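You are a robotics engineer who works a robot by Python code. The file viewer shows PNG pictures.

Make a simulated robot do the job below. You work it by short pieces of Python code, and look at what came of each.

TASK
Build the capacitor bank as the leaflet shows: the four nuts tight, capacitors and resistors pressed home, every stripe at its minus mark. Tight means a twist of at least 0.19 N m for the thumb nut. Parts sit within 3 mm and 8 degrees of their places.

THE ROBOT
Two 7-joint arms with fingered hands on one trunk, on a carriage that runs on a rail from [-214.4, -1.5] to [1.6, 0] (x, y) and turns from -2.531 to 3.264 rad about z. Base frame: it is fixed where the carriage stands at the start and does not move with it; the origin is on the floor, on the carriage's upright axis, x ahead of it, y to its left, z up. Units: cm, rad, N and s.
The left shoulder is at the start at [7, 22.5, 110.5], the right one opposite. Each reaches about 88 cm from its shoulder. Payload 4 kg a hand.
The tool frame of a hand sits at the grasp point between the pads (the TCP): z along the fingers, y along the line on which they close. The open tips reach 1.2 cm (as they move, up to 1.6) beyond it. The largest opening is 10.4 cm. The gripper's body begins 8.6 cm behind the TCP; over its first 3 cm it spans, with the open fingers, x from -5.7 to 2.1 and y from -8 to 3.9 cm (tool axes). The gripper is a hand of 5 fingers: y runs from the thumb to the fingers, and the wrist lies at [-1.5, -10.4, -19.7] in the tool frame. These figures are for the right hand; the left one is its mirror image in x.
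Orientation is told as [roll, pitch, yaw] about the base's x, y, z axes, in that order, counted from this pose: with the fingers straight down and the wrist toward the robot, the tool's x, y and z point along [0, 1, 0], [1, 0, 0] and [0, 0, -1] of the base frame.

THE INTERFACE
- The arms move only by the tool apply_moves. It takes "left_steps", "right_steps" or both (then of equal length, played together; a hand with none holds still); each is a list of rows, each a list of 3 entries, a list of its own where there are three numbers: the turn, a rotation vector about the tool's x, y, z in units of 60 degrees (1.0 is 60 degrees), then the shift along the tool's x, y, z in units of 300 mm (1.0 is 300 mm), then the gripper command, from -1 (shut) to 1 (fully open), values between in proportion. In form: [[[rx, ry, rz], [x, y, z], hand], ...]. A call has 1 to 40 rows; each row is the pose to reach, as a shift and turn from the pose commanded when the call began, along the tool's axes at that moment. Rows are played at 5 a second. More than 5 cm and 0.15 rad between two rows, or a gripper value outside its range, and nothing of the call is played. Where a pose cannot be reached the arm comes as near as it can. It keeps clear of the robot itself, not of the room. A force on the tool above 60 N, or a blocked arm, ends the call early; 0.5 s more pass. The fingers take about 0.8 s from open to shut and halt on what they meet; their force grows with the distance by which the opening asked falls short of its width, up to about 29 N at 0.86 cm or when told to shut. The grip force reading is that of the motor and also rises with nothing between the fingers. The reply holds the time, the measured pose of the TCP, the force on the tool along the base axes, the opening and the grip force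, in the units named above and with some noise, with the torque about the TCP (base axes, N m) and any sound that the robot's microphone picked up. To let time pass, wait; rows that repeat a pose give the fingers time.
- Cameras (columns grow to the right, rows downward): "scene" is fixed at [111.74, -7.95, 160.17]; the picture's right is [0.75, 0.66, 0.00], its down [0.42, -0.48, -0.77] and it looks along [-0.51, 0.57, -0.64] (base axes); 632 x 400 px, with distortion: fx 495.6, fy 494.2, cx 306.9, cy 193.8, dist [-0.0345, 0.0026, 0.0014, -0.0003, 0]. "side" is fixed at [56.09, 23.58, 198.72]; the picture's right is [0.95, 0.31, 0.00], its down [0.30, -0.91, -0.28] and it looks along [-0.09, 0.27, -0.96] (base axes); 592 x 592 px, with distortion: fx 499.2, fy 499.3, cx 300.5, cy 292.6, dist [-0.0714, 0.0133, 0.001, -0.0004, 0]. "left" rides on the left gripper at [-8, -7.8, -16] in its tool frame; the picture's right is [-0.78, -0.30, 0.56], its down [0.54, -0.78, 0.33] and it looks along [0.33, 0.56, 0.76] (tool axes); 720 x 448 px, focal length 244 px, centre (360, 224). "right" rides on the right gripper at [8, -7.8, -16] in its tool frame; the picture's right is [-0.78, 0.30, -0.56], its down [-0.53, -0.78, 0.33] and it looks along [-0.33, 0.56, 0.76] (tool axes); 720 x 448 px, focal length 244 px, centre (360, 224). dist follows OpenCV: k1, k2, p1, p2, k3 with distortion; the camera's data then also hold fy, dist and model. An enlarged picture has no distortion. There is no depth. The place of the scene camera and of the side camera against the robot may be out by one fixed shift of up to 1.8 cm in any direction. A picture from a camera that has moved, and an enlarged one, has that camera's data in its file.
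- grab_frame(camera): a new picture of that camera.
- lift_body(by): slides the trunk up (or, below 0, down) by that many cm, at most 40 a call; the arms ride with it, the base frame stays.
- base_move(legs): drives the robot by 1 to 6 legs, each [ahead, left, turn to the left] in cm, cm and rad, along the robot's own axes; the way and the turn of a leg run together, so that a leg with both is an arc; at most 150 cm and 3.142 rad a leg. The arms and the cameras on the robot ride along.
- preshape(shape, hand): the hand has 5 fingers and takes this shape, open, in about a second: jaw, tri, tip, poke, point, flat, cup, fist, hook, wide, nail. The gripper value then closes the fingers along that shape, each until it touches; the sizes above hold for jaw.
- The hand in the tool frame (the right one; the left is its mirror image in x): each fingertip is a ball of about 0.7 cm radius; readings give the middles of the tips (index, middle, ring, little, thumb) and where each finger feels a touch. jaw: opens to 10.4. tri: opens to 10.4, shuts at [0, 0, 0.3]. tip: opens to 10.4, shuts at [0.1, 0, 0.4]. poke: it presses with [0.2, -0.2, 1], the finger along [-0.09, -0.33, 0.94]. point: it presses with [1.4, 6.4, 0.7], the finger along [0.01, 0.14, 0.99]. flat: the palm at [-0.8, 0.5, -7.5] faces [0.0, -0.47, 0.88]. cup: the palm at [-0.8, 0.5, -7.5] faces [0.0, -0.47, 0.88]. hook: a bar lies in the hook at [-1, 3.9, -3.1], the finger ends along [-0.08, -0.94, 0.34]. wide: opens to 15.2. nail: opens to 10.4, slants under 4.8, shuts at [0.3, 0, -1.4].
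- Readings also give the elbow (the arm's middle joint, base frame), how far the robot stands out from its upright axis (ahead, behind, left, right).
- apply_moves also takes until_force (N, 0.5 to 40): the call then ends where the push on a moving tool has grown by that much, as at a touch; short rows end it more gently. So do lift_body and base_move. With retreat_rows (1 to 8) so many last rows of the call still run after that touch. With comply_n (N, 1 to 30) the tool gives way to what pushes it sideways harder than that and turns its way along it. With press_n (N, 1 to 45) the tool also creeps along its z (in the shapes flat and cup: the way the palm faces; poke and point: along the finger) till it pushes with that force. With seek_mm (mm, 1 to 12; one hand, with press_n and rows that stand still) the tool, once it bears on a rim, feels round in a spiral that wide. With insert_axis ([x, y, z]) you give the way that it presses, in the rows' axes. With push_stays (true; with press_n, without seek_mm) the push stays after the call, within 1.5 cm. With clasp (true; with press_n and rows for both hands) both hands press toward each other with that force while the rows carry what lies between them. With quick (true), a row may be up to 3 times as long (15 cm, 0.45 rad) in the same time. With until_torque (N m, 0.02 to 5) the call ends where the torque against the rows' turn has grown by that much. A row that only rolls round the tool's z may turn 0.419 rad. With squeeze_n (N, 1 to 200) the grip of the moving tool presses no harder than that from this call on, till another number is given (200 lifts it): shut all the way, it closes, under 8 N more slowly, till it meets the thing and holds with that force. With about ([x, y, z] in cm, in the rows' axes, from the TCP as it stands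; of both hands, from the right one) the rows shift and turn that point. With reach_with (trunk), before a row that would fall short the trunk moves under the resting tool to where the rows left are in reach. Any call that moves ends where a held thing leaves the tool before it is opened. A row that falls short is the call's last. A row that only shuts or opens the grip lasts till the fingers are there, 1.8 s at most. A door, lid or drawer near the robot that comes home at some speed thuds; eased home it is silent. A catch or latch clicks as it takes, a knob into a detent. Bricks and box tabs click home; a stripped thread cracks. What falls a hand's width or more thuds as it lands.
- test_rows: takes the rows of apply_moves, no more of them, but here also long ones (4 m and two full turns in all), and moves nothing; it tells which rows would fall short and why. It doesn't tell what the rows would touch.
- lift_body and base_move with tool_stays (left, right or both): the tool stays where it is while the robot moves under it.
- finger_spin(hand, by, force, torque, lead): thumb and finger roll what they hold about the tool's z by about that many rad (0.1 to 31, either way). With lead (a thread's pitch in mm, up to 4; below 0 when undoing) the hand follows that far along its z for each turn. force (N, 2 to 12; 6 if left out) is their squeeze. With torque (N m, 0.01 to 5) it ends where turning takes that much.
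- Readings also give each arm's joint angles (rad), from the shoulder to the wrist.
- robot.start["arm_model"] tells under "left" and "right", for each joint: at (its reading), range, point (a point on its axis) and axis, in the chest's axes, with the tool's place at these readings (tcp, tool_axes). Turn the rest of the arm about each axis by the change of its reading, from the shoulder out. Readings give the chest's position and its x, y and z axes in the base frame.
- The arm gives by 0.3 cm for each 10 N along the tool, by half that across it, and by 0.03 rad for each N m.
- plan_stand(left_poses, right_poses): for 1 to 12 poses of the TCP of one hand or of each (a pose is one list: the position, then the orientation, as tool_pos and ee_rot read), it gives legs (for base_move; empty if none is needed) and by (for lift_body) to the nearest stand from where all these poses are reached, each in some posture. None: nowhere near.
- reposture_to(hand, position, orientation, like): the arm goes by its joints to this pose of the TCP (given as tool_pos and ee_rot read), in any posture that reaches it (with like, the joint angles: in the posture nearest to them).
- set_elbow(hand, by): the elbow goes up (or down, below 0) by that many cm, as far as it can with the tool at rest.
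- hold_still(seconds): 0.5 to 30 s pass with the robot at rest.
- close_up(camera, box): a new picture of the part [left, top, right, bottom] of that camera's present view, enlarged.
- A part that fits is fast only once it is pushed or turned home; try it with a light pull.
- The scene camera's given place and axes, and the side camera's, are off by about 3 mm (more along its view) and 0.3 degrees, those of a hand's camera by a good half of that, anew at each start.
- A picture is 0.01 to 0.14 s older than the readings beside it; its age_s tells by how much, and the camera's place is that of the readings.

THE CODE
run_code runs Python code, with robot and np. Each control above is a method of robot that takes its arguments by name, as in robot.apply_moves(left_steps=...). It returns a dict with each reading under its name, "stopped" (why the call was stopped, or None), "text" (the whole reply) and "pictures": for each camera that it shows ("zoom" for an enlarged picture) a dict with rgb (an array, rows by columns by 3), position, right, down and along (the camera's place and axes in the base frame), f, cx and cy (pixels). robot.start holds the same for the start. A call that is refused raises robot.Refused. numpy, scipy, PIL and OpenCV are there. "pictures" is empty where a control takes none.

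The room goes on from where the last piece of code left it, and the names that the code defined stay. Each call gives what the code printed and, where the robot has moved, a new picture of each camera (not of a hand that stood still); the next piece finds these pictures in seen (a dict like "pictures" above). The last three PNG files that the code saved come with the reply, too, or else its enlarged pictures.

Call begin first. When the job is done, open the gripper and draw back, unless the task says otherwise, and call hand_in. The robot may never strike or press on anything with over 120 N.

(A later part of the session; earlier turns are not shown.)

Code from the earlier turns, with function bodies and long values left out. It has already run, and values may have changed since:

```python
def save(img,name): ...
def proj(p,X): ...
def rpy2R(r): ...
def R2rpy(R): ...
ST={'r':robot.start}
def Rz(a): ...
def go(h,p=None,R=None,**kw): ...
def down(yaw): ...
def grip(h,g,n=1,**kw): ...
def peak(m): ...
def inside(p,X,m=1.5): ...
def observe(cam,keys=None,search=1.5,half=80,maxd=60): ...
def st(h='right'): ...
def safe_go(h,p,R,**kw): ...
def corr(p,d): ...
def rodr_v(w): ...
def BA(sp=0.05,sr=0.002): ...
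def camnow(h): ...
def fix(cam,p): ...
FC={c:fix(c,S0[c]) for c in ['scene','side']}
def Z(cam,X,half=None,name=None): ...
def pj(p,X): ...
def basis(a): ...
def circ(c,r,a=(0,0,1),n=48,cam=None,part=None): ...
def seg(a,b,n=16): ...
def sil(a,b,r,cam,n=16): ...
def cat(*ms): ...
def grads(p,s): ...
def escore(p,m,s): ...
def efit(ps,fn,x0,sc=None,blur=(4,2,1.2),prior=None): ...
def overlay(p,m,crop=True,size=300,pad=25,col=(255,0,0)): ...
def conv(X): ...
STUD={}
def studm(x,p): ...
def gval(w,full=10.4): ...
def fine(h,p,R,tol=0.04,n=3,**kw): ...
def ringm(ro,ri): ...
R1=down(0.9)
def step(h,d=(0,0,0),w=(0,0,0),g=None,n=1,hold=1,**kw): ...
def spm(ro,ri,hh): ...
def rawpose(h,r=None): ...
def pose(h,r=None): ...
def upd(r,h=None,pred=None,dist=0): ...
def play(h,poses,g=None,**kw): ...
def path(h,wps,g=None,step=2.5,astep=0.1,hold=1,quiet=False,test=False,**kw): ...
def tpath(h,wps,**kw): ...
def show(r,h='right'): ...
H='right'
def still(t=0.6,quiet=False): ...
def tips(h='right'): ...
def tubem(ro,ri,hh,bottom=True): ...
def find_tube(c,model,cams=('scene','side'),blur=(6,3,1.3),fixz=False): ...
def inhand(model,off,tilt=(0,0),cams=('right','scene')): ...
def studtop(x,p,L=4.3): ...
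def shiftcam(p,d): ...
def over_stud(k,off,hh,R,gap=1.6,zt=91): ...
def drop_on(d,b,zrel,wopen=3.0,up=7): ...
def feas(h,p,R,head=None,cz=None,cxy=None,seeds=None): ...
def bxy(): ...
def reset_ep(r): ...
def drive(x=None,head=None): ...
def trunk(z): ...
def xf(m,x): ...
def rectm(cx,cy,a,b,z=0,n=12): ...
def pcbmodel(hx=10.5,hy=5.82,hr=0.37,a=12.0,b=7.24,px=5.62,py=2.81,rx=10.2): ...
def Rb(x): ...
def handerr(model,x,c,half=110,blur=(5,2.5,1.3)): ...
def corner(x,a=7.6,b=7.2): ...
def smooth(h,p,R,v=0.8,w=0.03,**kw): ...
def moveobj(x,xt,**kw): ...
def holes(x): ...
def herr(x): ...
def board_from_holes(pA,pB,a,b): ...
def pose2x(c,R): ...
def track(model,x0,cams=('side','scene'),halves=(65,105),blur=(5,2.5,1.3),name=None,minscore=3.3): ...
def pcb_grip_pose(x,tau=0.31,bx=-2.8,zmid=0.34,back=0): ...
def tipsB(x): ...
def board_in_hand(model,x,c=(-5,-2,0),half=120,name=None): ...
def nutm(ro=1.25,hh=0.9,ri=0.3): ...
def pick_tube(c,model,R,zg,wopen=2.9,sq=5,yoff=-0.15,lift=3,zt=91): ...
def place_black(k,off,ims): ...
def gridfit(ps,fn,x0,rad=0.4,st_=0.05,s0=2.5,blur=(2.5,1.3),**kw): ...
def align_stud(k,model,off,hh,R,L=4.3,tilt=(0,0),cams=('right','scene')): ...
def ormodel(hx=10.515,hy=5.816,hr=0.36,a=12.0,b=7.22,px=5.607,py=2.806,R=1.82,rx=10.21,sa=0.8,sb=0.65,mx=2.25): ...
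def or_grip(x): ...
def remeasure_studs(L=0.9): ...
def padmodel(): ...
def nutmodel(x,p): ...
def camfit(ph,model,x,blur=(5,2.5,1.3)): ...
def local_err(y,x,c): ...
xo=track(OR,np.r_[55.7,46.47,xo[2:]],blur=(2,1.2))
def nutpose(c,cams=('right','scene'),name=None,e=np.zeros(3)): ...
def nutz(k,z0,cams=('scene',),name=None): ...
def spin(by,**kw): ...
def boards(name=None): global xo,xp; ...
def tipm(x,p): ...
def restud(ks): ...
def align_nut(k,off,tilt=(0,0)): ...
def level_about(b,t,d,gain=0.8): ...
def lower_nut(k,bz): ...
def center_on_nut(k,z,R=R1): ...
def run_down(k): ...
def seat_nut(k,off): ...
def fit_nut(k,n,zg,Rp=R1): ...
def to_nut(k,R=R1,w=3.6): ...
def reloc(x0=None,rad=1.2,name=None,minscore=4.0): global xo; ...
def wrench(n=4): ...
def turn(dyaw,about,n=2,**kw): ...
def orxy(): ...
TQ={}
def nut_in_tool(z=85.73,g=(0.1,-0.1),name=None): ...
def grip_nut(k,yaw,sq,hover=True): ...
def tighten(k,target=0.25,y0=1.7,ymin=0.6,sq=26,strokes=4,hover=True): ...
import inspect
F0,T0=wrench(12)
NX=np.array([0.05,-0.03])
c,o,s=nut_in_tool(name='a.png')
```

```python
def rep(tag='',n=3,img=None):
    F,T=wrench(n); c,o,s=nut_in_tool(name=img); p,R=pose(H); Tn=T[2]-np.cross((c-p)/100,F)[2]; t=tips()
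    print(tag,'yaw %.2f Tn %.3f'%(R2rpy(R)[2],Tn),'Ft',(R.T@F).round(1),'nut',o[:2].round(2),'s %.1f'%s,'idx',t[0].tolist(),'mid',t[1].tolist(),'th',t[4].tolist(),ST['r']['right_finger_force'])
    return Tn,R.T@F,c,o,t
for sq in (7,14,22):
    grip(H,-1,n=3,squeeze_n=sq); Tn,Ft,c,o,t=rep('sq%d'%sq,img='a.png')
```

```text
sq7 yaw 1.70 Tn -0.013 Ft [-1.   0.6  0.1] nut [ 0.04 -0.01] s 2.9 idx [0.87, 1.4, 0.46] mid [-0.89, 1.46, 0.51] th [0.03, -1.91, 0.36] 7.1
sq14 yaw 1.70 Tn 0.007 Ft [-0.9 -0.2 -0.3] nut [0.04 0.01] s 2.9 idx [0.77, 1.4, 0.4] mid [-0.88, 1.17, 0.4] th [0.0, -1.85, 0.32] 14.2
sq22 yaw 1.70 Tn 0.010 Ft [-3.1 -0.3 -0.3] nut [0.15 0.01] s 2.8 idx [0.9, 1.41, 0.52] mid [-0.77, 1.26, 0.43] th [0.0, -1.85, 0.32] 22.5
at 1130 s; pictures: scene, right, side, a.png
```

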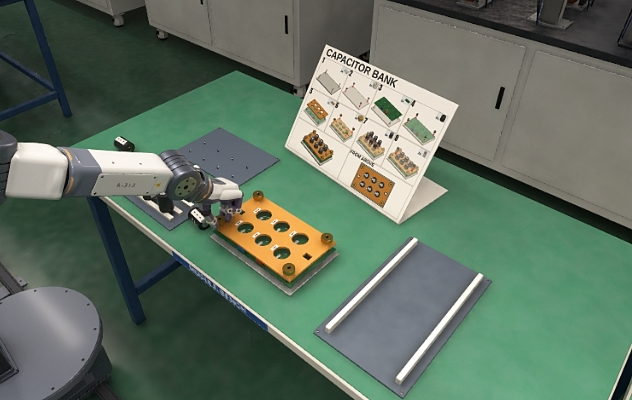

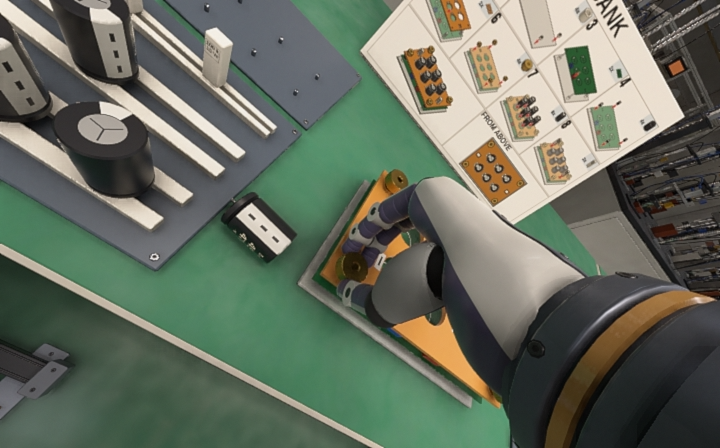

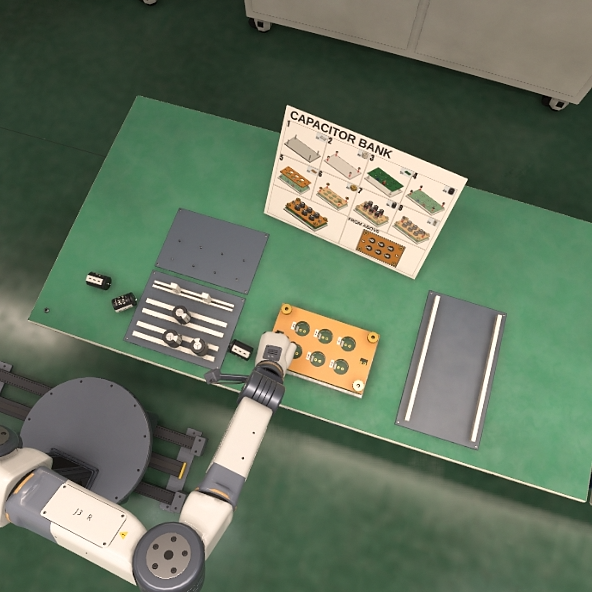

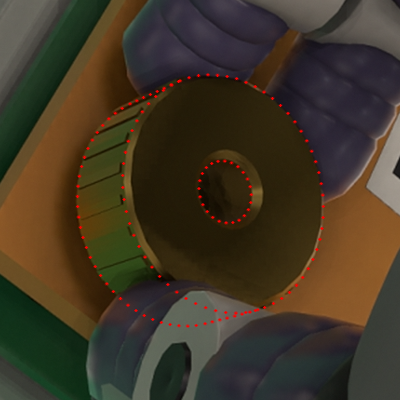

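```python
NX=np.array([0.04,0.0])
def tstep(c,o,Ft,dy=-0.08,gain=0.5):
    p,R=pose(H); dx=np.clip(gain*(o[0]-NX[0]),-0.06,0.06)
    if abs(Ft[0])>5.5 and dx*Ft[0]<0: dx=0
    sh=R@[dx,np.clip(0.012*Ft[1],-0.04,0.04),0]*[1,1,0]
    r=play(H,[(c+Rz(dy*f)@(p-c)+sh*f,Rz(dy*f)@R) for f in(0.5,1,1)])
    if r['stopped']: show(r); raise RuntimeError('stop')
    if 'sound' in r['text'] or 'crack' in r['text']: show(r); raise RuntimeError('sound')
tstep(c,o,Ft,dy=0); Tn,Ft,c,o,t=rep()
for i in range(6):
    tstep(c,o,Ft); Tn,Ft,c,o,t=rep(img='a.png')
    if abs(o[0])>0.27 or np.linalg.norm(Ft)>7 or Tn>0.22: break
```

```text
yaw 1.70 Tn 0.043 Ft [-3.5 -0.5 -0.3] nut [0.17 0.  ] s 2.8 idx [0.9, 1.41, 0.52] mid [-0.77, 1.26, 0.43] th [0.0, -1.85, 0.32] 22.2
 yaw 1.62 Tn 0.030 Ft [-3.  -0.4 -0.2] nut [0.03 0.  ] s 2.6 idx [0.88, 1.28, 0.4] mid [-0.89, 1.21, 0.32] th [0.23, -1.85, 0.28] 22.0
 yaw 1.54 Tn 0.055 Ft [-1.7 -2.  -0.5] nut [-0.07 -0.  ] s 2.7 idx [0.88, 1.28, 0.4] mid [-1.09, 1.13, 0.45] th [0.01, -1.78, 0.28] 21.9
 yaw 1.46 Tn 0.088 Ft [ 0.9 -1.8  0. ] nut [-0.05 -0.07] s 2.8 idx [0.78, 1.31, 0.34] mid [-0.78, 1.27, 0.4] th [-0.15, -1.81, 0.25] 22.6
 yaw 1.38 Tn 0.083 Ft [ 1.1 -0.4  0.1] nut [ 0.03 -0.  ] s 3.1 idx [1.01, 1.12, 0.37] mid [-0.78, 1.27, 0.4] th [0.04, -1.8, 0.3] 22.3
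 yaw 1.31 Tn 0.080 Ft [0.5 0.2 0. ] nut [-0.01 -0.  ] s 3.0 idx [0.83, 1.35, 0.4] mid [-0.78, 1.27, 0.4] th [0.06, -1.76, 0.3] 21.7
 yaw 1.22 Tn 0.071 Ft [0.8 2.7 0.1] nut [0.06 0.05] s 3.2 idx [0.86, 1.45, 0.34] mid [-0.78, 1.27, 0.4] th [0.08, -1.72, 0.29] 21.6
at 1146 s; pictures: scene, right, side, a.png
```

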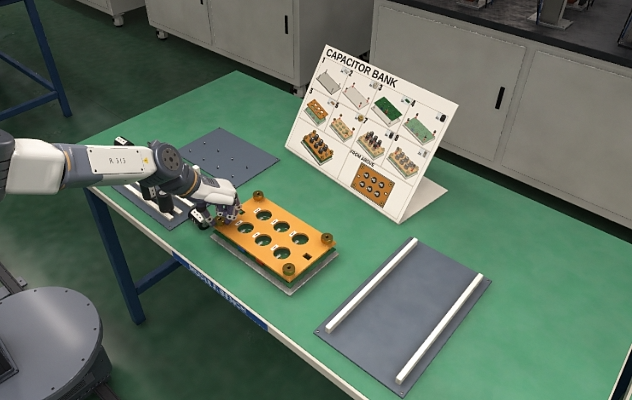

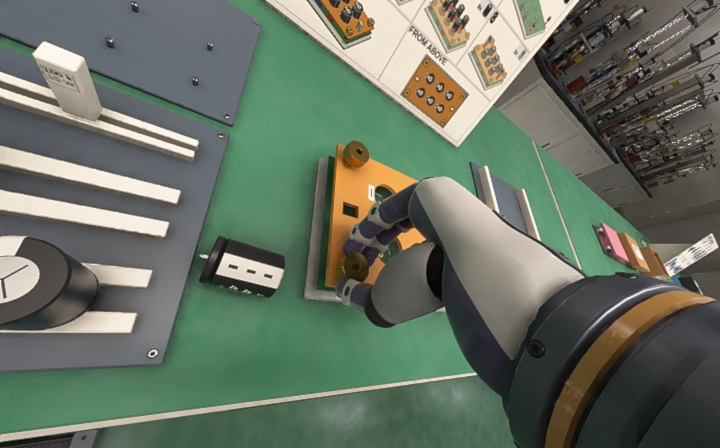

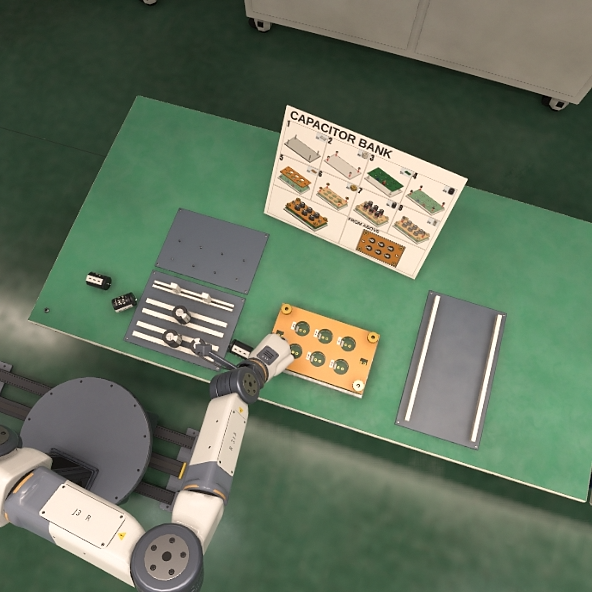

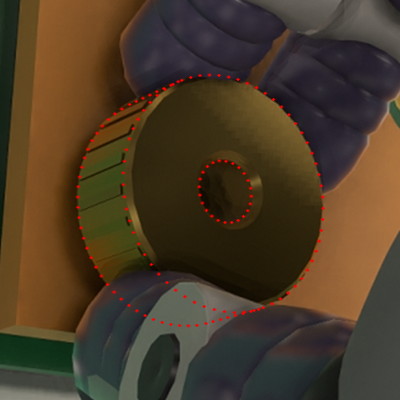

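```python
def tstep(c,o,Ft,dy=-0.08,gain=0.5):
    p,R=pose(H); dx=np.clip(gain*(o[0]-NX[0]),-0.06,0.06)
    if abs(Ft[0])>5.5 and dx*Ft[0]<0: dx=0
    sh=R@[dx,np.clip(0.012*Ft[1],-0.04,0.04),0]*[1,1,0]
    r=play(H,[(c+Rz(dy*f)@(p-c)+sh*f,Rz(dy*f)@R) for f in(0.5,1,1)])
    if r['stopped']: show(r); raise RuntimeError('stop')
    if 'sound' in r['text'] or 'crack' in r['text']: show(r); raise RuntimeError('sound')
    print('[%.2f]'%r['right_torque'][2],end='')
def rep(tag='',n=3,img=None):
    F,T=wrench(n); c,o,s=nut_in_tool(name=img); p,R=pose(H); Tn=T[2]-np.cross((c-p)/100,F)[2]; t=tips()
    print(tag,'yaw %.2f Tn %.3f'%(R2rpy(R)[2],Tn),'Ft',(R.T@F).round(1),'nut',o.round(2),'s %.1f'%s,'th',t[4].tolist(),ST['r']['right_finger_force'])
    return Tn,R.T@F,c,o,t
for i in range(10):
    tstep(c,o,Ft); Tn,Ft,c,o,t=rep(img='a.png')
    if abs(o[0])>0.27 or np.linalg.norm(Ft)>7 or Tn>0.22: break
st()
```

```text
[0.11] yaw 1.14 Tn 0.102 Ft [ 2.7  0.6 -0.4] nut [-0.    0.06  0.51] s 3.1 th [0.01, -1.61, 0.27] 21.9
[0.14] yaw 1.06 Tn 0.113 Ft [ 1.8 -1.9 -0.2] nut [0.   0.03 0.51] s 3.1 th [0.01, -1.61, 0.27] 22.2
[0.11] yaw 0.98 Tn 0.079 Ft [ 2.5  0.3 -0.3] nut [0.06 0.04 0.52] s 3.4 th [0.01, -1.61, 0.27] 22.1
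[0.08] yaw 0.90 Tn 0.110 Ft [ 0.5 -0.  -0. ] nut [-0.01  0.03  0.53] s 3.5 th [-0.15, -1.72, 0.32] 22.0
[0.15] yaw 0.82 Tn 0.113 Ft [-1.8  0.2 -0.2] nut [ 0.12 -0.04  0.48] s 3.5 th [0.11, -1.73, 0.21] 22.7
[0.16] yaw 0.75 Tn 0.155 Ft [-2.9 -0.2  0.1] nut [ 0.09 -0.07  0.44] s 3.6 th [0.03, -1.83, 0.29] 22.3
[0.18] yaw 0.67 Tn 0.149 Ft [-2.9 -1.2 -0.2] nut [ 0.02 -0.02  0.48] s 3.7 th [0.0, -1.75, 0.27] 21.5
[0.13] yaw 0.59 Tn 0.154 Ft [-3.4 -0.1 -0. ] nut [0.   0.01 0.5 ] s 3.7 th [-0.19, -1.82, 0.33] 21.9
[0.14] yaw 0.51 Tn 0.134 Ft [-4.4  0.3 -0.8] nut [0.1  0.01 0.52] s 3.5 th [0.0, -1.83, 0.32] 21.8
[0.23] yaw 0.43 Tn 0.168 Ft [-5.5  0.3 -0.1] nut [0.11 0.02 0.54] s 3.4 th [0.27, -1.8, 0.33] 21.9
   q [0.593, 1.524, -0.981, 1.957, 0.698, -1.281, 1.74] elbow [44.98, 5.65, 116.31] chest [-11.94, -0.13, 118.51]
at 1169 s; pictures: scene, right, side, a.png
```

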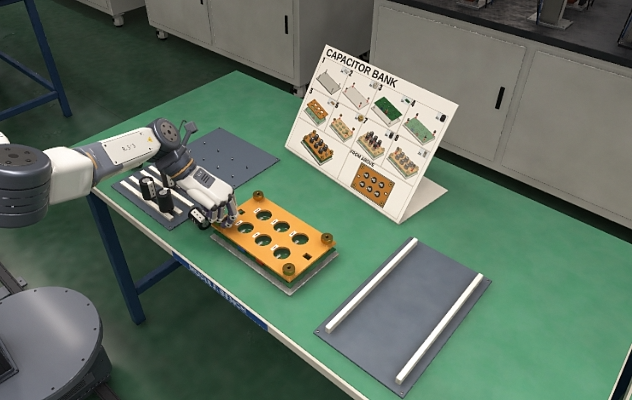

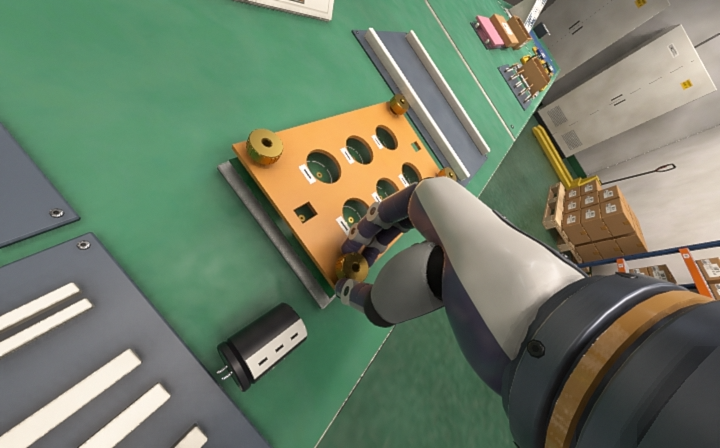

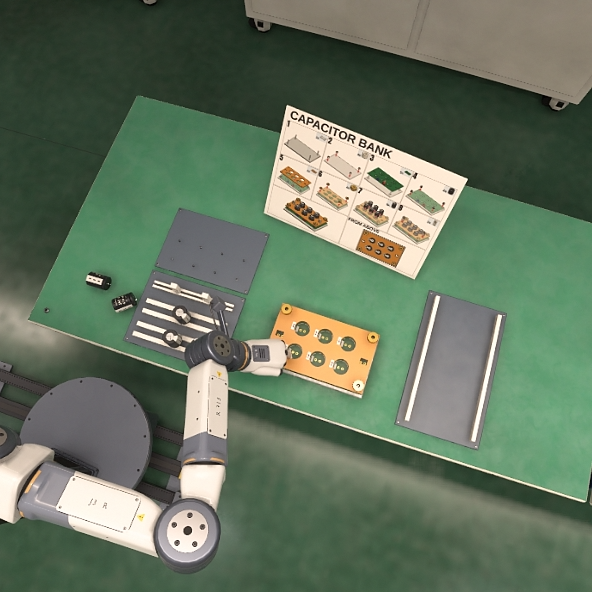

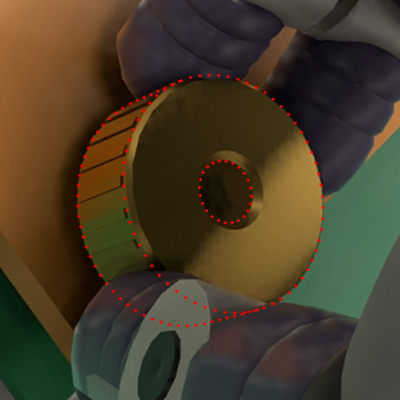

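```python
def tstep(c,o,Ft,dy=-0.08,gain=0.5):
    p,R=pose(H); dx=np.clip(gain*(o[0]-NX[0])+0.009*Ft[0],-0.06,0.06)
    sh=R@[dx,np.clip(0.012*Ft[1],-0.04,0.04),0]*[1,1,0]
    r=play(H,[(c+Rz(dy*f)@(p-c)+sh*f,Rz(dy*f)@R) for f in(0.5,1,1)])
    if r['stopped']: show(r); raise RuntimeError('stop')
    if 'sound' in r['text'] or 'crack' in r['text']: show(r); raise RuntimeError('sound')
    print('[%.2f]'%r['right_torque'][2],end='')
def release():
    grip(H,gval(3.9),n=4); step(H,[0,0,2.2],n=3)
def take(k,y0=1.7,sq=22,hover=True):
    R=down(y0); S=np.r_[STUD[k][:2],85.77]; t=S-R@[0.02,0,0]+[0,0,-0.03]; p,Rr=pose(H)
    if hover: r=tpath(H,[([p[0],p[1],max(p[2],91)],Rr),([t[0],t[1],91],R),(t+[0,0,2.2],R)],g=gval(3.9),quiet=True)
    else: r=tpath(H,[(t+[0,0,2.2],R)],g=gval(3.9),quiet=True)
    assert not r['stopped']
    x,s,ims=find_tube(S,nutmodel,('right',),blur=(8,3,1.5),fixz=True); assert np.linalg.norm(x-S)<0.45,(x-S)
    r=go(H,t+(x-S),R,step=0.4,quiet=True,until_force=3); assert not r['stopped']
    for i in range(2):
        c,o,s=nut_in_tool(); d=np.r_[o[:2]-[0.01,0],0]
        if np.linalg.norm(d)>0.04: step(H,pose(H)[1]@d*[1,1,0])
    for q in (7,14,sq):
        grip(H,-1,n=3,squeeze_n=q); out=rep('sq%d'%q,n=2)
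        if abs(out[3][0]-NX[0])>0.07: tstep(out[2],out[3],out[1],dy=0)
    return rep('go',n=2)
def stroke(state,target=0.23,ymin=0.5):
    Tn,Ft,c,o,t=state; Ts=[]
    while R2rpy(pose(H)[1])[2]>ymin:
        tstep(c,o,Ft); Tn,Ft,c,o,t=rep(img='a.png'); Ts.append(Tn)
        if abs(o[0])>0.27 or np.linalg.norm(Ft)>7: print('off centre'); return None
        if len(Ts)>=2 and np.mean(Ts[-2:])>=target-0.005:
            Tn,Ft,c,o,t=rep('HOLD',n=10)
            if Tn>=target-0.01: return Tn
    return None
release(); s_=take('FL',hover=False); print(stroke(s_))
```

```text
sq7 yaw 1.70 Tn -0.030 Ft [-0.3 -0.  -0.9] nut [-0.02 -0.05  0.47] s 2.9 th [0.05, -1.92, 0.32] 7.3
sq14 yaw 1.70 Tn -0.040 Ft [-0.1 -0.1 -0.8] nut [-0.04 -0.03  0.48] s 2.9 th [0.07, -1.78, 0.36] 14.2
[-0.02]sq22 yaw 1.70 Tn -0.015 Ft [ 0.6 -0.3 -0.5] nut [-0.03 -0.01  0.49] s 2.8 th [0.05, -1.75, 0.28] 22.0
go yaw 1.70 Tn -0.010 Ft [ 0.7 -0.7 -0.6] nut [-0.03  0.01  0.49] s 2.8 th [0.05, -1.75, 0.28] 22.0
[0.01] yaw 1.62 Tn 0.036 Ft [ 3.  -1.8 -0.1] nut [-0.12 -0.02  0.49] s 2.7 th [-0.1, -1.78, 0.31] 21.9
[0.11] yaw 1.55 Tn 0.058 Ft [ 2.2 -1.4  0.3] nut [-0.05 -0.03  0.49] s 2.9 th [-0.09, -1.78, 0.29] 22.0
[0.20] yaw 1.47 Tn 0.144 Ft [ 1.2 -0.4 -0. ] nut [ 0.03 -0.07  0.46] s 2.7 th [0.05, -1.8, 0.24] 22.0
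[0.11] yaw 1.39 Tn 0.156 Ft [ 3.2 -1.1 -0. ] nut [-0.02 -0.07  0.46] s 2.9 th [-0.16, -1.77, 0.27] 22.3
[-0.01] yaw 1.30 Tn -0.026 Ft [-2.7 -1.3  0.1] nut [ 0.32 -0.08  0.41] s 2.9 th [-0.07, -1.78, 0.25] 22.1
off centre
None
at 1198 s; pictures: scene, right, side, a.png
```

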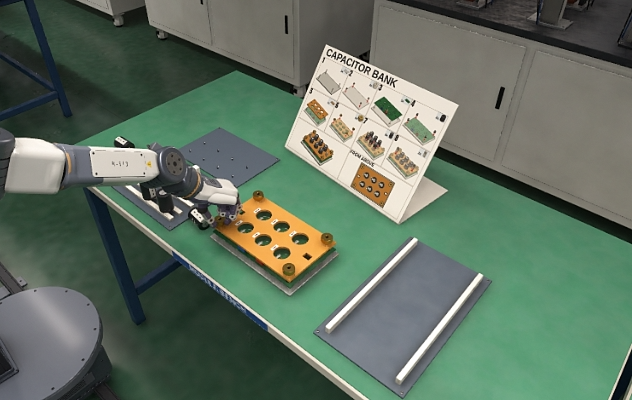

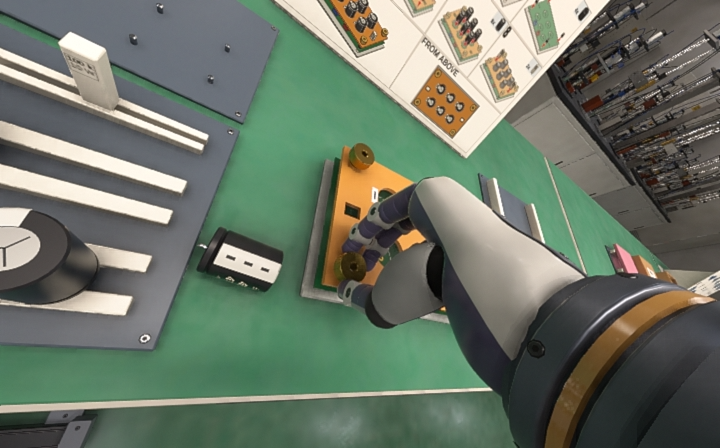

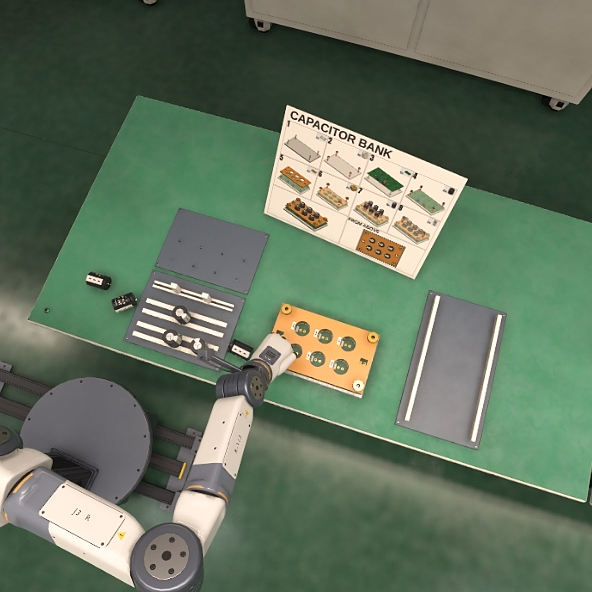

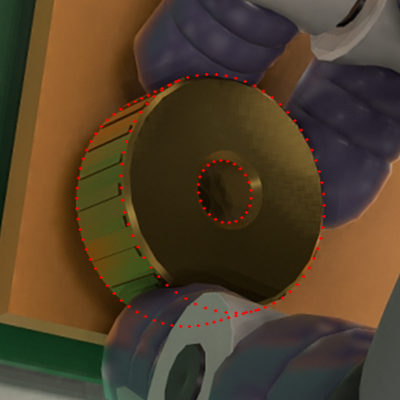

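```python
release()
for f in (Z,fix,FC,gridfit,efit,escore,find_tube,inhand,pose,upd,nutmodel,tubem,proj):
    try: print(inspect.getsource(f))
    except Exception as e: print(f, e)
print(ST['r']['text'])
```

```text
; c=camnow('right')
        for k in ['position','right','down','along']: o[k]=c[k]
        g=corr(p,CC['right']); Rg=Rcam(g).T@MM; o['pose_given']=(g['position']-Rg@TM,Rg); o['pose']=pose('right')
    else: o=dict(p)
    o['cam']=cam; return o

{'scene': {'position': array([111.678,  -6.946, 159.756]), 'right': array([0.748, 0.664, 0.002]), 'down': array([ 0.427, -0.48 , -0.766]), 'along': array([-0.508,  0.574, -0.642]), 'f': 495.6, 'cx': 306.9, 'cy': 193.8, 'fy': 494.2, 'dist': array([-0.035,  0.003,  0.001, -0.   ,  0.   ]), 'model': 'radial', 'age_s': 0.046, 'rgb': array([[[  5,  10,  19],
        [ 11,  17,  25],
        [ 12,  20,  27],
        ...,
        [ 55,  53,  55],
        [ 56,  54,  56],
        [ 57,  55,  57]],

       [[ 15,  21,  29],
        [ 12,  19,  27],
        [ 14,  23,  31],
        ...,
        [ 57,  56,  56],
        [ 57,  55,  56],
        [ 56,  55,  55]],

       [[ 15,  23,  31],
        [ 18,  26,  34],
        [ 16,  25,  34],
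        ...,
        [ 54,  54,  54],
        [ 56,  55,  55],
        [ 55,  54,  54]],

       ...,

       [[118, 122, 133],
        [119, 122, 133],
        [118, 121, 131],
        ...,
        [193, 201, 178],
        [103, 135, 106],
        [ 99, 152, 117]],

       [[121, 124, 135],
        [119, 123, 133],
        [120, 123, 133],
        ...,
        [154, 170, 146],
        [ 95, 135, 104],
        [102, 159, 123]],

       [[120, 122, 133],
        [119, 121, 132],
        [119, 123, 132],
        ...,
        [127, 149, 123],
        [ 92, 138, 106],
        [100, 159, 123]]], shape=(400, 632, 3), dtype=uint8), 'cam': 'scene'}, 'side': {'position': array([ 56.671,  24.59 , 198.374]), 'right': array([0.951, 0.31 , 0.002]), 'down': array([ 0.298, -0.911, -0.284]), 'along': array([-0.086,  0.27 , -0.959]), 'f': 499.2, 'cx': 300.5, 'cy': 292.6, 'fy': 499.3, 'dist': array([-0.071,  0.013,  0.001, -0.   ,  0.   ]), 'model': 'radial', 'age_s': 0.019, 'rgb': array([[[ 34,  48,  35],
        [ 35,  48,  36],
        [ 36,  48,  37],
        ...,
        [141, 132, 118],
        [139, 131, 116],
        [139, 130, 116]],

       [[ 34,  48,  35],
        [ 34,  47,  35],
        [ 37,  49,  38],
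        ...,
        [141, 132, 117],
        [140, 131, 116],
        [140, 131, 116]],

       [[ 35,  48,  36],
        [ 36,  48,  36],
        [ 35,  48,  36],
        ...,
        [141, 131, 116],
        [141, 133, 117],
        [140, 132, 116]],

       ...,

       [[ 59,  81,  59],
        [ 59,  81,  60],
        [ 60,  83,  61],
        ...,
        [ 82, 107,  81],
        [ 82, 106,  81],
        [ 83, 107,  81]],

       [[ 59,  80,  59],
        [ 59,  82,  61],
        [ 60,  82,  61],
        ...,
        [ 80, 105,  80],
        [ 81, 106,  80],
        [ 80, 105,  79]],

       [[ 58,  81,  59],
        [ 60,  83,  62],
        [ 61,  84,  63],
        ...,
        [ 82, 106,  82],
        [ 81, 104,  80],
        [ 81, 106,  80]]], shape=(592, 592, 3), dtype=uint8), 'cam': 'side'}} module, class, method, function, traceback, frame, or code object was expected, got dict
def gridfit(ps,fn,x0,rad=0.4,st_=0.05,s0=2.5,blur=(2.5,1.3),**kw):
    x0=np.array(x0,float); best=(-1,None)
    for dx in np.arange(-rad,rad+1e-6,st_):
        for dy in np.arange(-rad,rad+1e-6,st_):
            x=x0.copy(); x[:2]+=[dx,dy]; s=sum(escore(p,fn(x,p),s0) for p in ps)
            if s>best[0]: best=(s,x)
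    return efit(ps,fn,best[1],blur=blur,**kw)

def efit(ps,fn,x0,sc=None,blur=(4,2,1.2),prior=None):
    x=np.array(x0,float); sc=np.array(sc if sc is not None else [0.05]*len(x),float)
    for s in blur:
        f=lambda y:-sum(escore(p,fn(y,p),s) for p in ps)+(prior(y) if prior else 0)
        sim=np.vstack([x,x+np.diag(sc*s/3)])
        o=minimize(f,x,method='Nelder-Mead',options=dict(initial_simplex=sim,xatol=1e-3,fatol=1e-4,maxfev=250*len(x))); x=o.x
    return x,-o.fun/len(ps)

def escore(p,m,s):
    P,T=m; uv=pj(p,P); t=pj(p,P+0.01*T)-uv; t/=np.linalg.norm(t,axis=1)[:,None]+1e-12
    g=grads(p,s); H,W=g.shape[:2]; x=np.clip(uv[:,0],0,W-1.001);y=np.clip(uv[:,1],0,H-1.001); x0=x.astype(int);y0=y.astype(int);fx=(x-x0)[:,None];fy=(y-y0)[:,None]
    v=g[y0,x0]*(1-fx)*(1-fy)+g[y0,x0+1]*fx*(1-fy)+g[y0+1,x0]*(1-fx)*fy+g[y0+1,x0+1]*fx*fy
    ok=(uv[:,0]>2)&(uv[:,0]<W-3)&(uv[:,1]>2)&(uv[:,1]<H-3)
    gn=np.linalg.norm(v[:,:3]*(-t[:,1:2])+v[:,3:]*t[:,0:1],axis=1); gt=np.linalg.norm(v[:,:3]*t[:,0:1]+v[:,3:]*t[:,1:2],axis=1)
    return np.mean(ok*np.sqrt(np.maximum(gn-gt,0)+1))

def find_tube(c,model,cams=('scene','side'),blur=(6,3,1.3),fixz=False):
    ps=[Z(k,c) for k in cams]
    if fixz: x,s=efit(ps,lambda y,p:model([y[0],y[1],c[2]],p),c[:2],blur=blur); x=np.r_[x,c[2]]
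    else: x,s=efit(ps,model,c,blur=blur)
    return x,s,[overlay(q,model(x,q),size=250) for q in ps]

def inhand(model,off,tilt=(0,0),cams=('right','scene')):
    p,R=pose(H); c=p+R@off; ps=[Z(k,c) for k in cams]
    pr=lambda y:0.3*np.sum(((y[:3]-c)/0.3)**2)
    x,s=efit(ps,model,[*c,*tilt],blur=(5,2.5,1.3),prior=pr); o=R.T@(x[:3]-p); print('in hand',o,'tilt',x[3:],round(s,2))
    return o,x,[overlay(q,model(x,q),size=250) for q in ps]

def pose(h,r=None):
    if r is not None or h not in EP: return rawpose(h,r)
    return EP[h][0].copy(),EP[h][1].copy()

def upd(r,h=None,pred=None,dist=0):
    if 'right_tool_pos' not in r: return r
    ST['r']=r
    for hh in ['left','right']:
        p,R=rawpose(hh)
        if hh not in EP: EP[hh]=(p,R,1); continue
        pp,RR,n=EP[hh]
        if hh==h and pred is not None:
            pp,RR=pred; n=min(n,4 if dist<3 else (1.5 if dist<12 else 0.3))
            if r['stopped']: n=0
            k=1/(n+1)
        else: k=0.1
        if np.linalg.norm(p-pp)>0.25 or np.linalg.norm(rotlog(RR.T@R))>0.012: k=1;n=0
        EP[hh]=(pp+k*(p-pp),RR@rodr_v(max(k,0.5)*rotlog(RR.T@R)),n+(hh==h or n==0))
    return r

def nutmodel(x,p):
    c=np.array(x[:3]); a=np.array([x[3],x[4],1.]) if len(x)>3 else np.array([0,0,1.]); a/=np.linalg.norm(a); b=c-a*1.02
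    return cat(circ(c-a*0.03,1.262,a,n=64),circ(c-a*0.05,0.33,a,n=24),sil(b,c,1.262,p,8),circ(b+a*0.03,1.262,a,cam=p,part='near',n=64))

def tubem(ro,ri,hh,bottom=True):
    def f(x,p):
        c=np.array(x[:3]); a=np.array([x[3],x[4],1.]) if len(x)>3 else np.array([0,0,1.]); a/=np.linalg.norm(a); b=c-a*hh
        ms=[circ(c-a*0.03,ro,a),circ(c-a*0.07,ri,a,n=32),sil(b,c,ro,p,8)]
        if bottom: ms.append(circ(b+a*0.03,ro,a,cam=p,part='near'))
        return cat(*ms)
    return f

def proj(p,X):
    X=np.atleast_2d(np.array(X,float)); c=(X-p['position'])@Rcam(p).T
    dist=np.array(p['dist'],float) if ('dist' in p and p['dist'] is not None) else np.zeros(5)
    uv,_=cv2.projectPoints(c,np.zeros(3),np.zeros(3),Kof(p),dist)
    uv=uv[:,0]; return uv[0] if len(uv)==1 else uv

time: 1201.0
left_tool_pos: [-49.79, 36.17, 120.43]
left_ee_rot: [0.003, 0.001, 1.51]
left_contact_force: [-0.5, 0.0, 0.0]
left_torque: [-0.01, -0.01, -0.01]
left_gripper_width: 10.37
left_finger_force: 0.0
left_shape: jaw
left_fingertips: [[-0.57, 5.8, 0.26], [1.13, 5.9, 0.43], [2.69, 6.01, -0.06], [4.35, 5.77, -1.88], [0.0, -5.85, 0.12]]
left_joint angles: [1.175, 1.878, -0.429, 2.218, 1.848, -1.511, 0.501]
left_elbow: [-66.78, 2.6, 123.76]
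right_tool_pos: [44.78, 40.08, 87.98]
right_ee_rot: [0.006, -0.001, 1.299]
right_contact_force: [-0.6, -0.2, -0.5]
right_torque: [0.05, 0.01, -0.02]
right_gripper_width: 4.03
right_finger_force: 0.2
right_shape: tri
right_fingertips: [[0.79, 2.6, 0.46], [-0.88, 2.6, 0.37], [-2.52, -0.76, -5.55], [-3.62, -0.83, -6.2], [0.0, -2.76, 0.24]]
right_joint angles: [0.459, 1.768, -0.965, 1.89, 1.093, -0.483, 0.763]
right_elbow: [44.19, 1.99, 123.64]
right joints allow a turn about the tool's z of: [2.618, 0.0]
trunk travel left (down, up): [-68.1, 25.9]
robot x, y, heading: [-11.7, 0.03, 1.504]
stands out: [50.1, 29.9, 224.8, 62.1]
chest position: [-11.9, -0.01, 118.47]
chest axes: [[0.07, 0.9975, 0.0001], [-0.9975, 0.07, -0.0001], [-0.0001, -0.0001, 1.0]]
at 1201 s; pictures: scene, right, side
```

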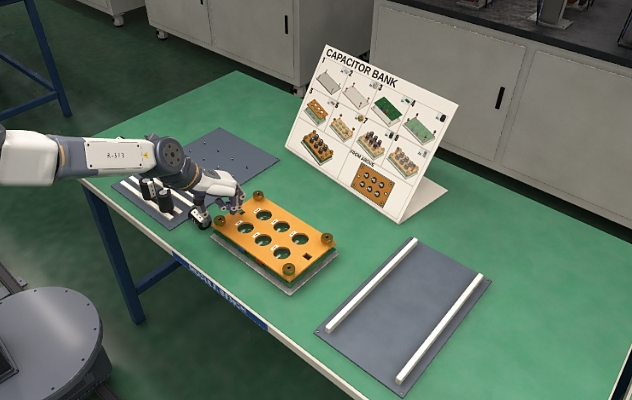

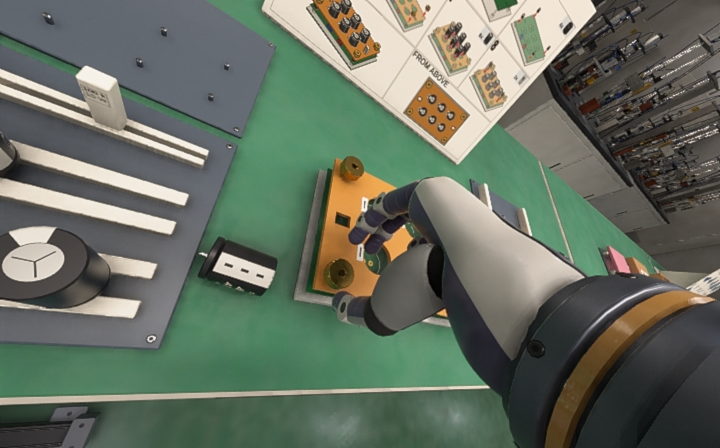

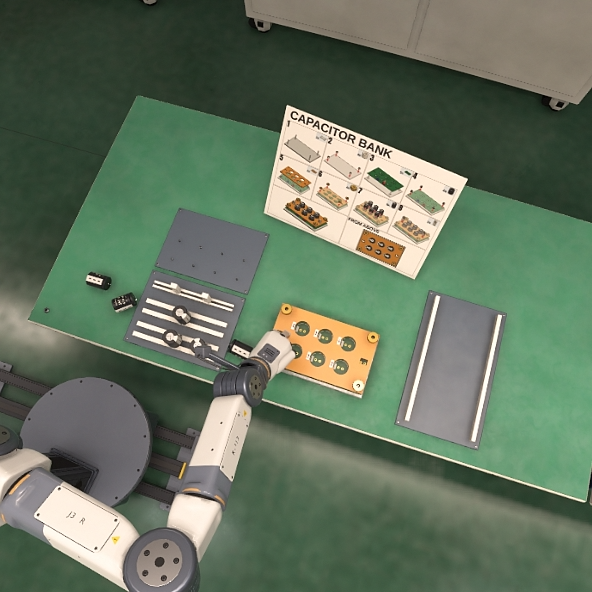

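```python
def take(k,y0=1.7,sqs=(7,14,22,29),hover=True,dz=0):
    R=down(y0); S=np.r_[STUD[k][:2],85.77]; t=S-R@[0.0,0,0]+[0,0,-0.03+dz]; p,Rr=pose(H)
    if hover: r=tpath(H,[([p[0],p[1],max(p[2],91)],Rr),([t[0],t[1],91],R),(t+[0,0,2.2],R)],g=gval(3.9),quiet=True)
    else: r=tpath(H,[(t+[0,0,2.2],R)],g=gval(3.9),quiet=True)
    assert not r['stopped']
    x,s,ims=find_tube(S,nutmodel,('right',),blur=(8,3,1.5),fixz=True); assert np.linalg.norm(x-S)<0.45,(x-S)
    r=go(H,t+(x-S),R,step=0.4,quiet=True,until_force=3); assert not r['stopped']
    for i in range(2):
        c,o,s=nut_in_tool(); d=np.r_[o[:2]-[0.0,0],0]
        if np.linalg.norm(d)>0.04: step(H,pose(H)[1]@d*[1,1,0])
    for q in sqs:
        grip(H,-1,n=3,squeeze_n=q); out=rep('sq%d'%q,n=2,img='a.png')
        if abs(out[3][0])>0.3: raise RuntimeError('slid')
        if abs(out[3][0])>0.09: tstep(out[2],out[3],out[1],dy=0)
    return out
s_=take('FL',hover=False); print(tips())
```

```text
sq7 yaw 1.70 Tn -0.010 Ft [-0.2  0.6  0. ] nut [ 0.02 -0.03  0.47] s 3.0 th [0.0, -1.98, 0.34] 4.9
sq14 yaw 1.70 Tn 0.005 Ft [-0.9  0.2 -0.2] nut [ 0.04 -0.02  0.49] s 3.0 th [0.12, -1.9, 0.31] 9.9
sq22 yaw 1.70 Tn 0.010 Ft [-2.1  0.5 -0.2] nut [ 0.11 -0.01  0.49] s 2.9 th [-0.24, -1.79, 0.27] 22.1
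[0.02]sq29 yaw 1.70 Tn 0.025 Ft [-9.1  0.4  0.1] nut [ 0.44 -0.07  0.42] s 2.9 th [0.05, -1.71, 0.19] 28.9
Traceback (most recent call last):
  File "code107", line 16, in <module>
    s_=take('FL',hover=False); print(tips())
  File "code107", line 13, in take
    if abs(out[3][0])>0.3: raise RuntimeError('slid')
                           ^^^^^^^^^^^^^^^^^^^^^^^^^^
RuntimeError: slid
at 1214 s; pictures: scene, right, side, a.png
```

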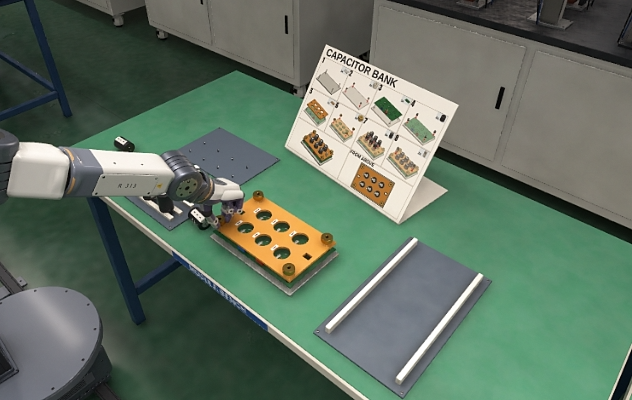

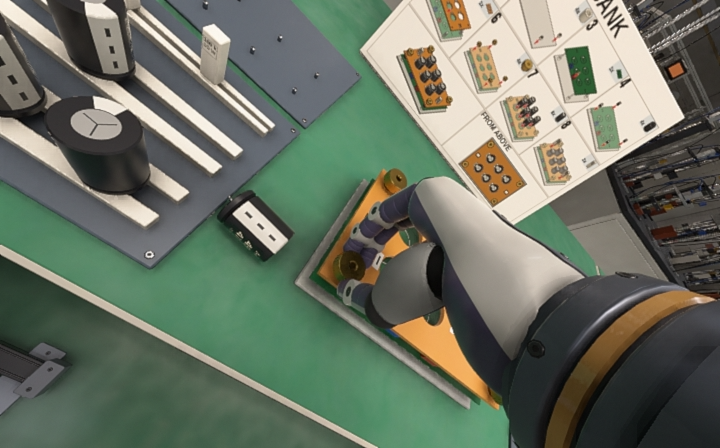

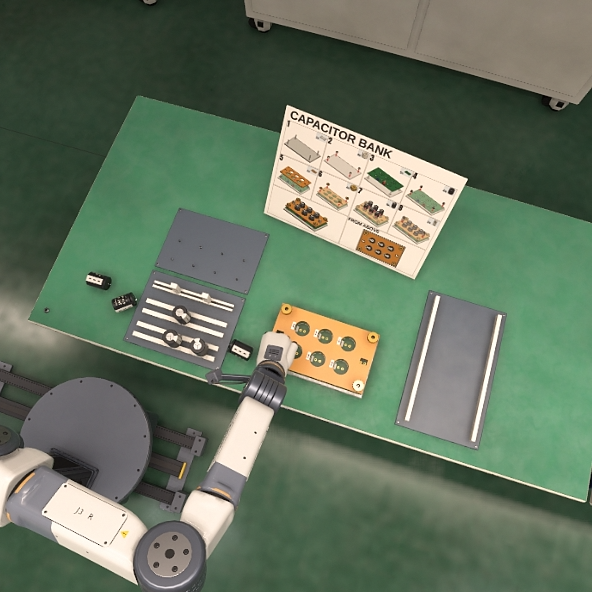

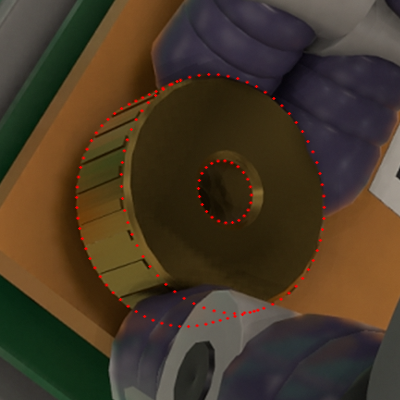

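```python
release()
def rep(tag='',n=3,img=None):
    F,T=wrench(n); c,o,s=nut_in_tool(name=img); p,R=pose(H); Tn=T[2]-np.cross((c-p)/100,F)[2]; t=tips()
    print(tag,'yaw %.2f Tn %.3f'%(R2rpy(R)[2],Tn),'Ft',(R.T@F).round(1),'nut',o.round(2),'c',c[:2].round(2),'x:',t[[0,1,4],0].tolist(),'y:',t[[0,1,4],1].tolist(),ST['r']['right_finger_force'])
    return Tn,R.T@F,c,o,t
def take(k,y0=1.7,sqs=(8,16,22,25),hover=True,dz=0,o0=-0.03):
    R=down(y0); S=np.r_[STUD[k][:2],85.77]; t=S-R@[o0,0,0]+[0,0,-0.03+dz]; p,Rr=pose(H)
    if hover: r=tpath(H,[([p[0],p[1],max(p[2],91)],Rr),([t[0],t[1],91],R),(t+[0,0,2.2],R)],g=gval(3.9),quiet=True)
    else: r=tpath(H,[(t+[0,0,2.2],R)],g=gval(3.9),quiet=True)
    assert not r['stopped']
    x,s,ims=find_tube(S,nutmodel,('right',),blur=(8,3,1.5),fixz=True); assert np.linalg.norm(x-S)<0.5,(x-S)
    r=go(H,t+(x-S),R,step=0.4,quiet=True,until_force=3); assert not r['stopped']
    for i in range(3):
        c,o,s=nut_in_tool(); d=np.r_[o[:2]-[o0,0],0]
        if abs(d[0])>0.025 or abs(d[1])>0.06: step(H,pose(H)[1]@d*[1,1,0])
        else: break
    for q in sqs:
        grip(H,-1,n=3,squeeze_n=q); out=rep('sq%d'%q,n=2,img='a.png')
        if abs(out[3][0])>0.3: grip(H,gval(3.9),n=4); raise RuntimeError('slid')
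        if abs(out[3][0]-o0)>0.06: step(H,pose(H)[1]@[0.5*(out[3][0]-o0),0,0]*[1,1,0]); out=rep('  c',n=2)
    return out
s_=take('FL',hover=False)
```

```text
sq8 yaw 1.70 Tn -0.015 Ft [ 0.1  0.  -0.1] nut [-0.    0.04  0.47] c [44.43 39.97] x: [0.91, -0.82, -0.03] y: [1.45, 1.38, -1.84] 7.9
sq16 yaw 1.70 Tn -0.070 Ft [-1.6 -1.4 -0.5] nut [0.02 0.02 0.47] c [44.41 39.93] x: [0.87, -0.82, -0.03] y: [1.41, 1.38, -1.84] 15.9
sq22 yaw 1.70 Tn -0.064 Ft [-0.7 -2.2 -0.1] nut [-0.01  0.05  0.47] c [44.44 39.95] x: [0.87, -0.86, -0.04] y: [1.41, 1.31, -1.72] 21.9
sq25 yaw 1.70 Tn -0.115 Ft [-1.  -1.8 -0.5] nut [0.03 0.04 0.47] c [44.4  39.92] x: [0.87, -0.74, -0.04] y: [1.41, 1.33, -1.72] 25.3
at 1230 s; pictures: scene, right, side, a.png
```

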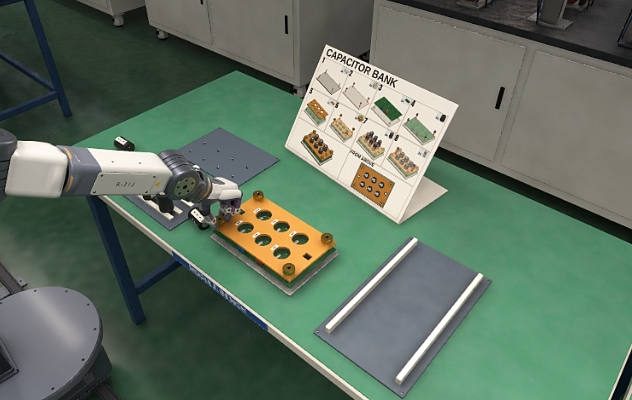

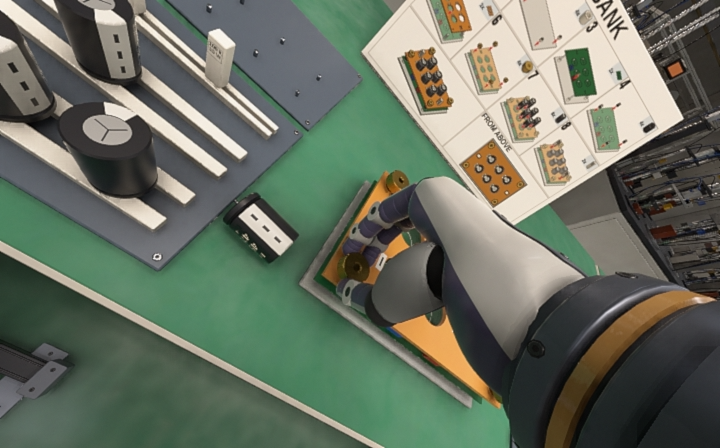

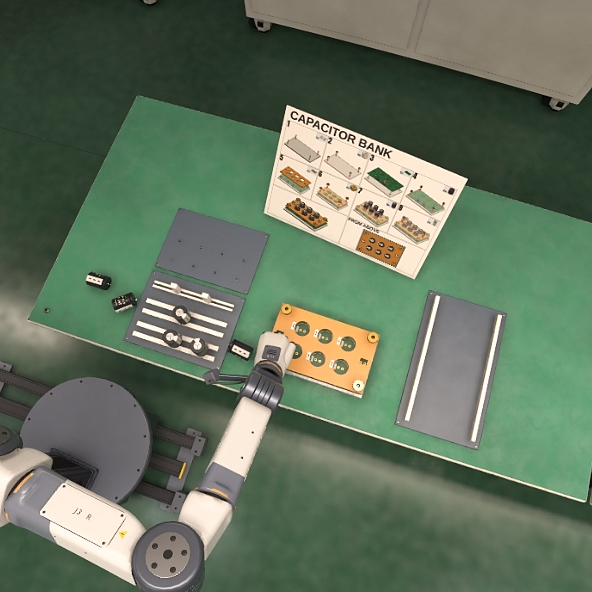

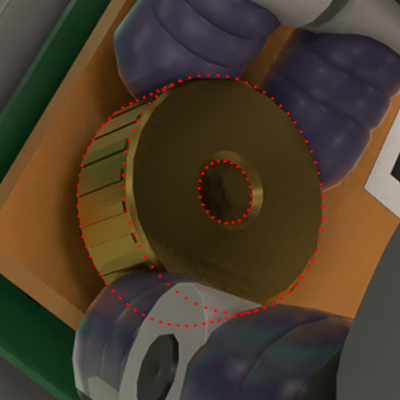

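```python
NX=np.array([0.0,0.0])
def stroke(state,target=0.23,ymin=0.5,nmax=30):
    Tn,Ft,c,o,t=state; Ts=[]
    while R2rpy(pose(H)[1])[2]>ymin and nmax>0:
        nmax-=1
        tstep(c,o,Ft,dy=-0.08 if Tn<0.1 else -0.055); Tn,Ft,c,o,t=rep(img='a.png'); Ts.append(Tn); ST['state']=(Tn,Ft,c,o,t)
        if abs(o[0])>0.27 or np.linalg.norm(Ft)>7: print('off centre'); grip(H,gval(3.9),n=4); return None
        if len(Ts)>=2 and np.mean(Ts[-2:])>=target-0.005:
            Tn,Ft,c,o,t=rep('HOLD',n=10)
            if Tn>=target-0.015: return Tn
    return None
print(stroke(s_))
```

```text
[-0.02] yaw 1.62 Tn -0.053 Ft [-1.2 -2.5 -0.3] nut [0.   0.03 0.47] c [44.41 39.89] x: [0.98, -0.91, -0.05] y: [1.26, 1.32, -1.72] 24.5
[0.01] yaw 1.54 Tn 0.060 Ft [-0.1 -1.1  0.1] nut [-0.04  0.08  0.46] c [44.46 39.9 ] x: [0.89, -0.99, -0.05] y: [1.28, 1.34, -1.72] 24.9
[0.16] yaw 1.47 Tn 0.174 Ft [ 1.8 -2.   0.2] nut [-0.1   0.08  0.49] c [44.57 39.96] x: [0.78, -1.04, -0.1] y: [1.27, 1.28, -1.6] 25.4
[0.20] yaw 1.41 Tn 0.166 Ft [ 1.4 -2.  -0.2] nut [-0.05  0.12  0.51] c [44.58 40.03] x: [0.87, -0.93, 0.05] y: [1.29, 1.32, -1.66] 24.9
[0.21] yaw 1.36 Tn 0.193 Ft [ 1.9 -2.4 -0.1] nut [-0.08  0.12  0.52] c [44.63 40.04] x: [0.93, -1.03, -0.15] y: [1.3, 1.4, -1.54] 24.6
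[0.10] yaw 1.29 Tn 0.030 Ft [-4.4 -0.2 -0.2] nut [0.48 0.1  0.47] c [44.46 40.04] x: [0.83, -0.83, 0.32] y: [1.63, 0.88, -1.67] 25.0
off centre
None
at 1247 s; pictures: scene, right, side, a.png
```

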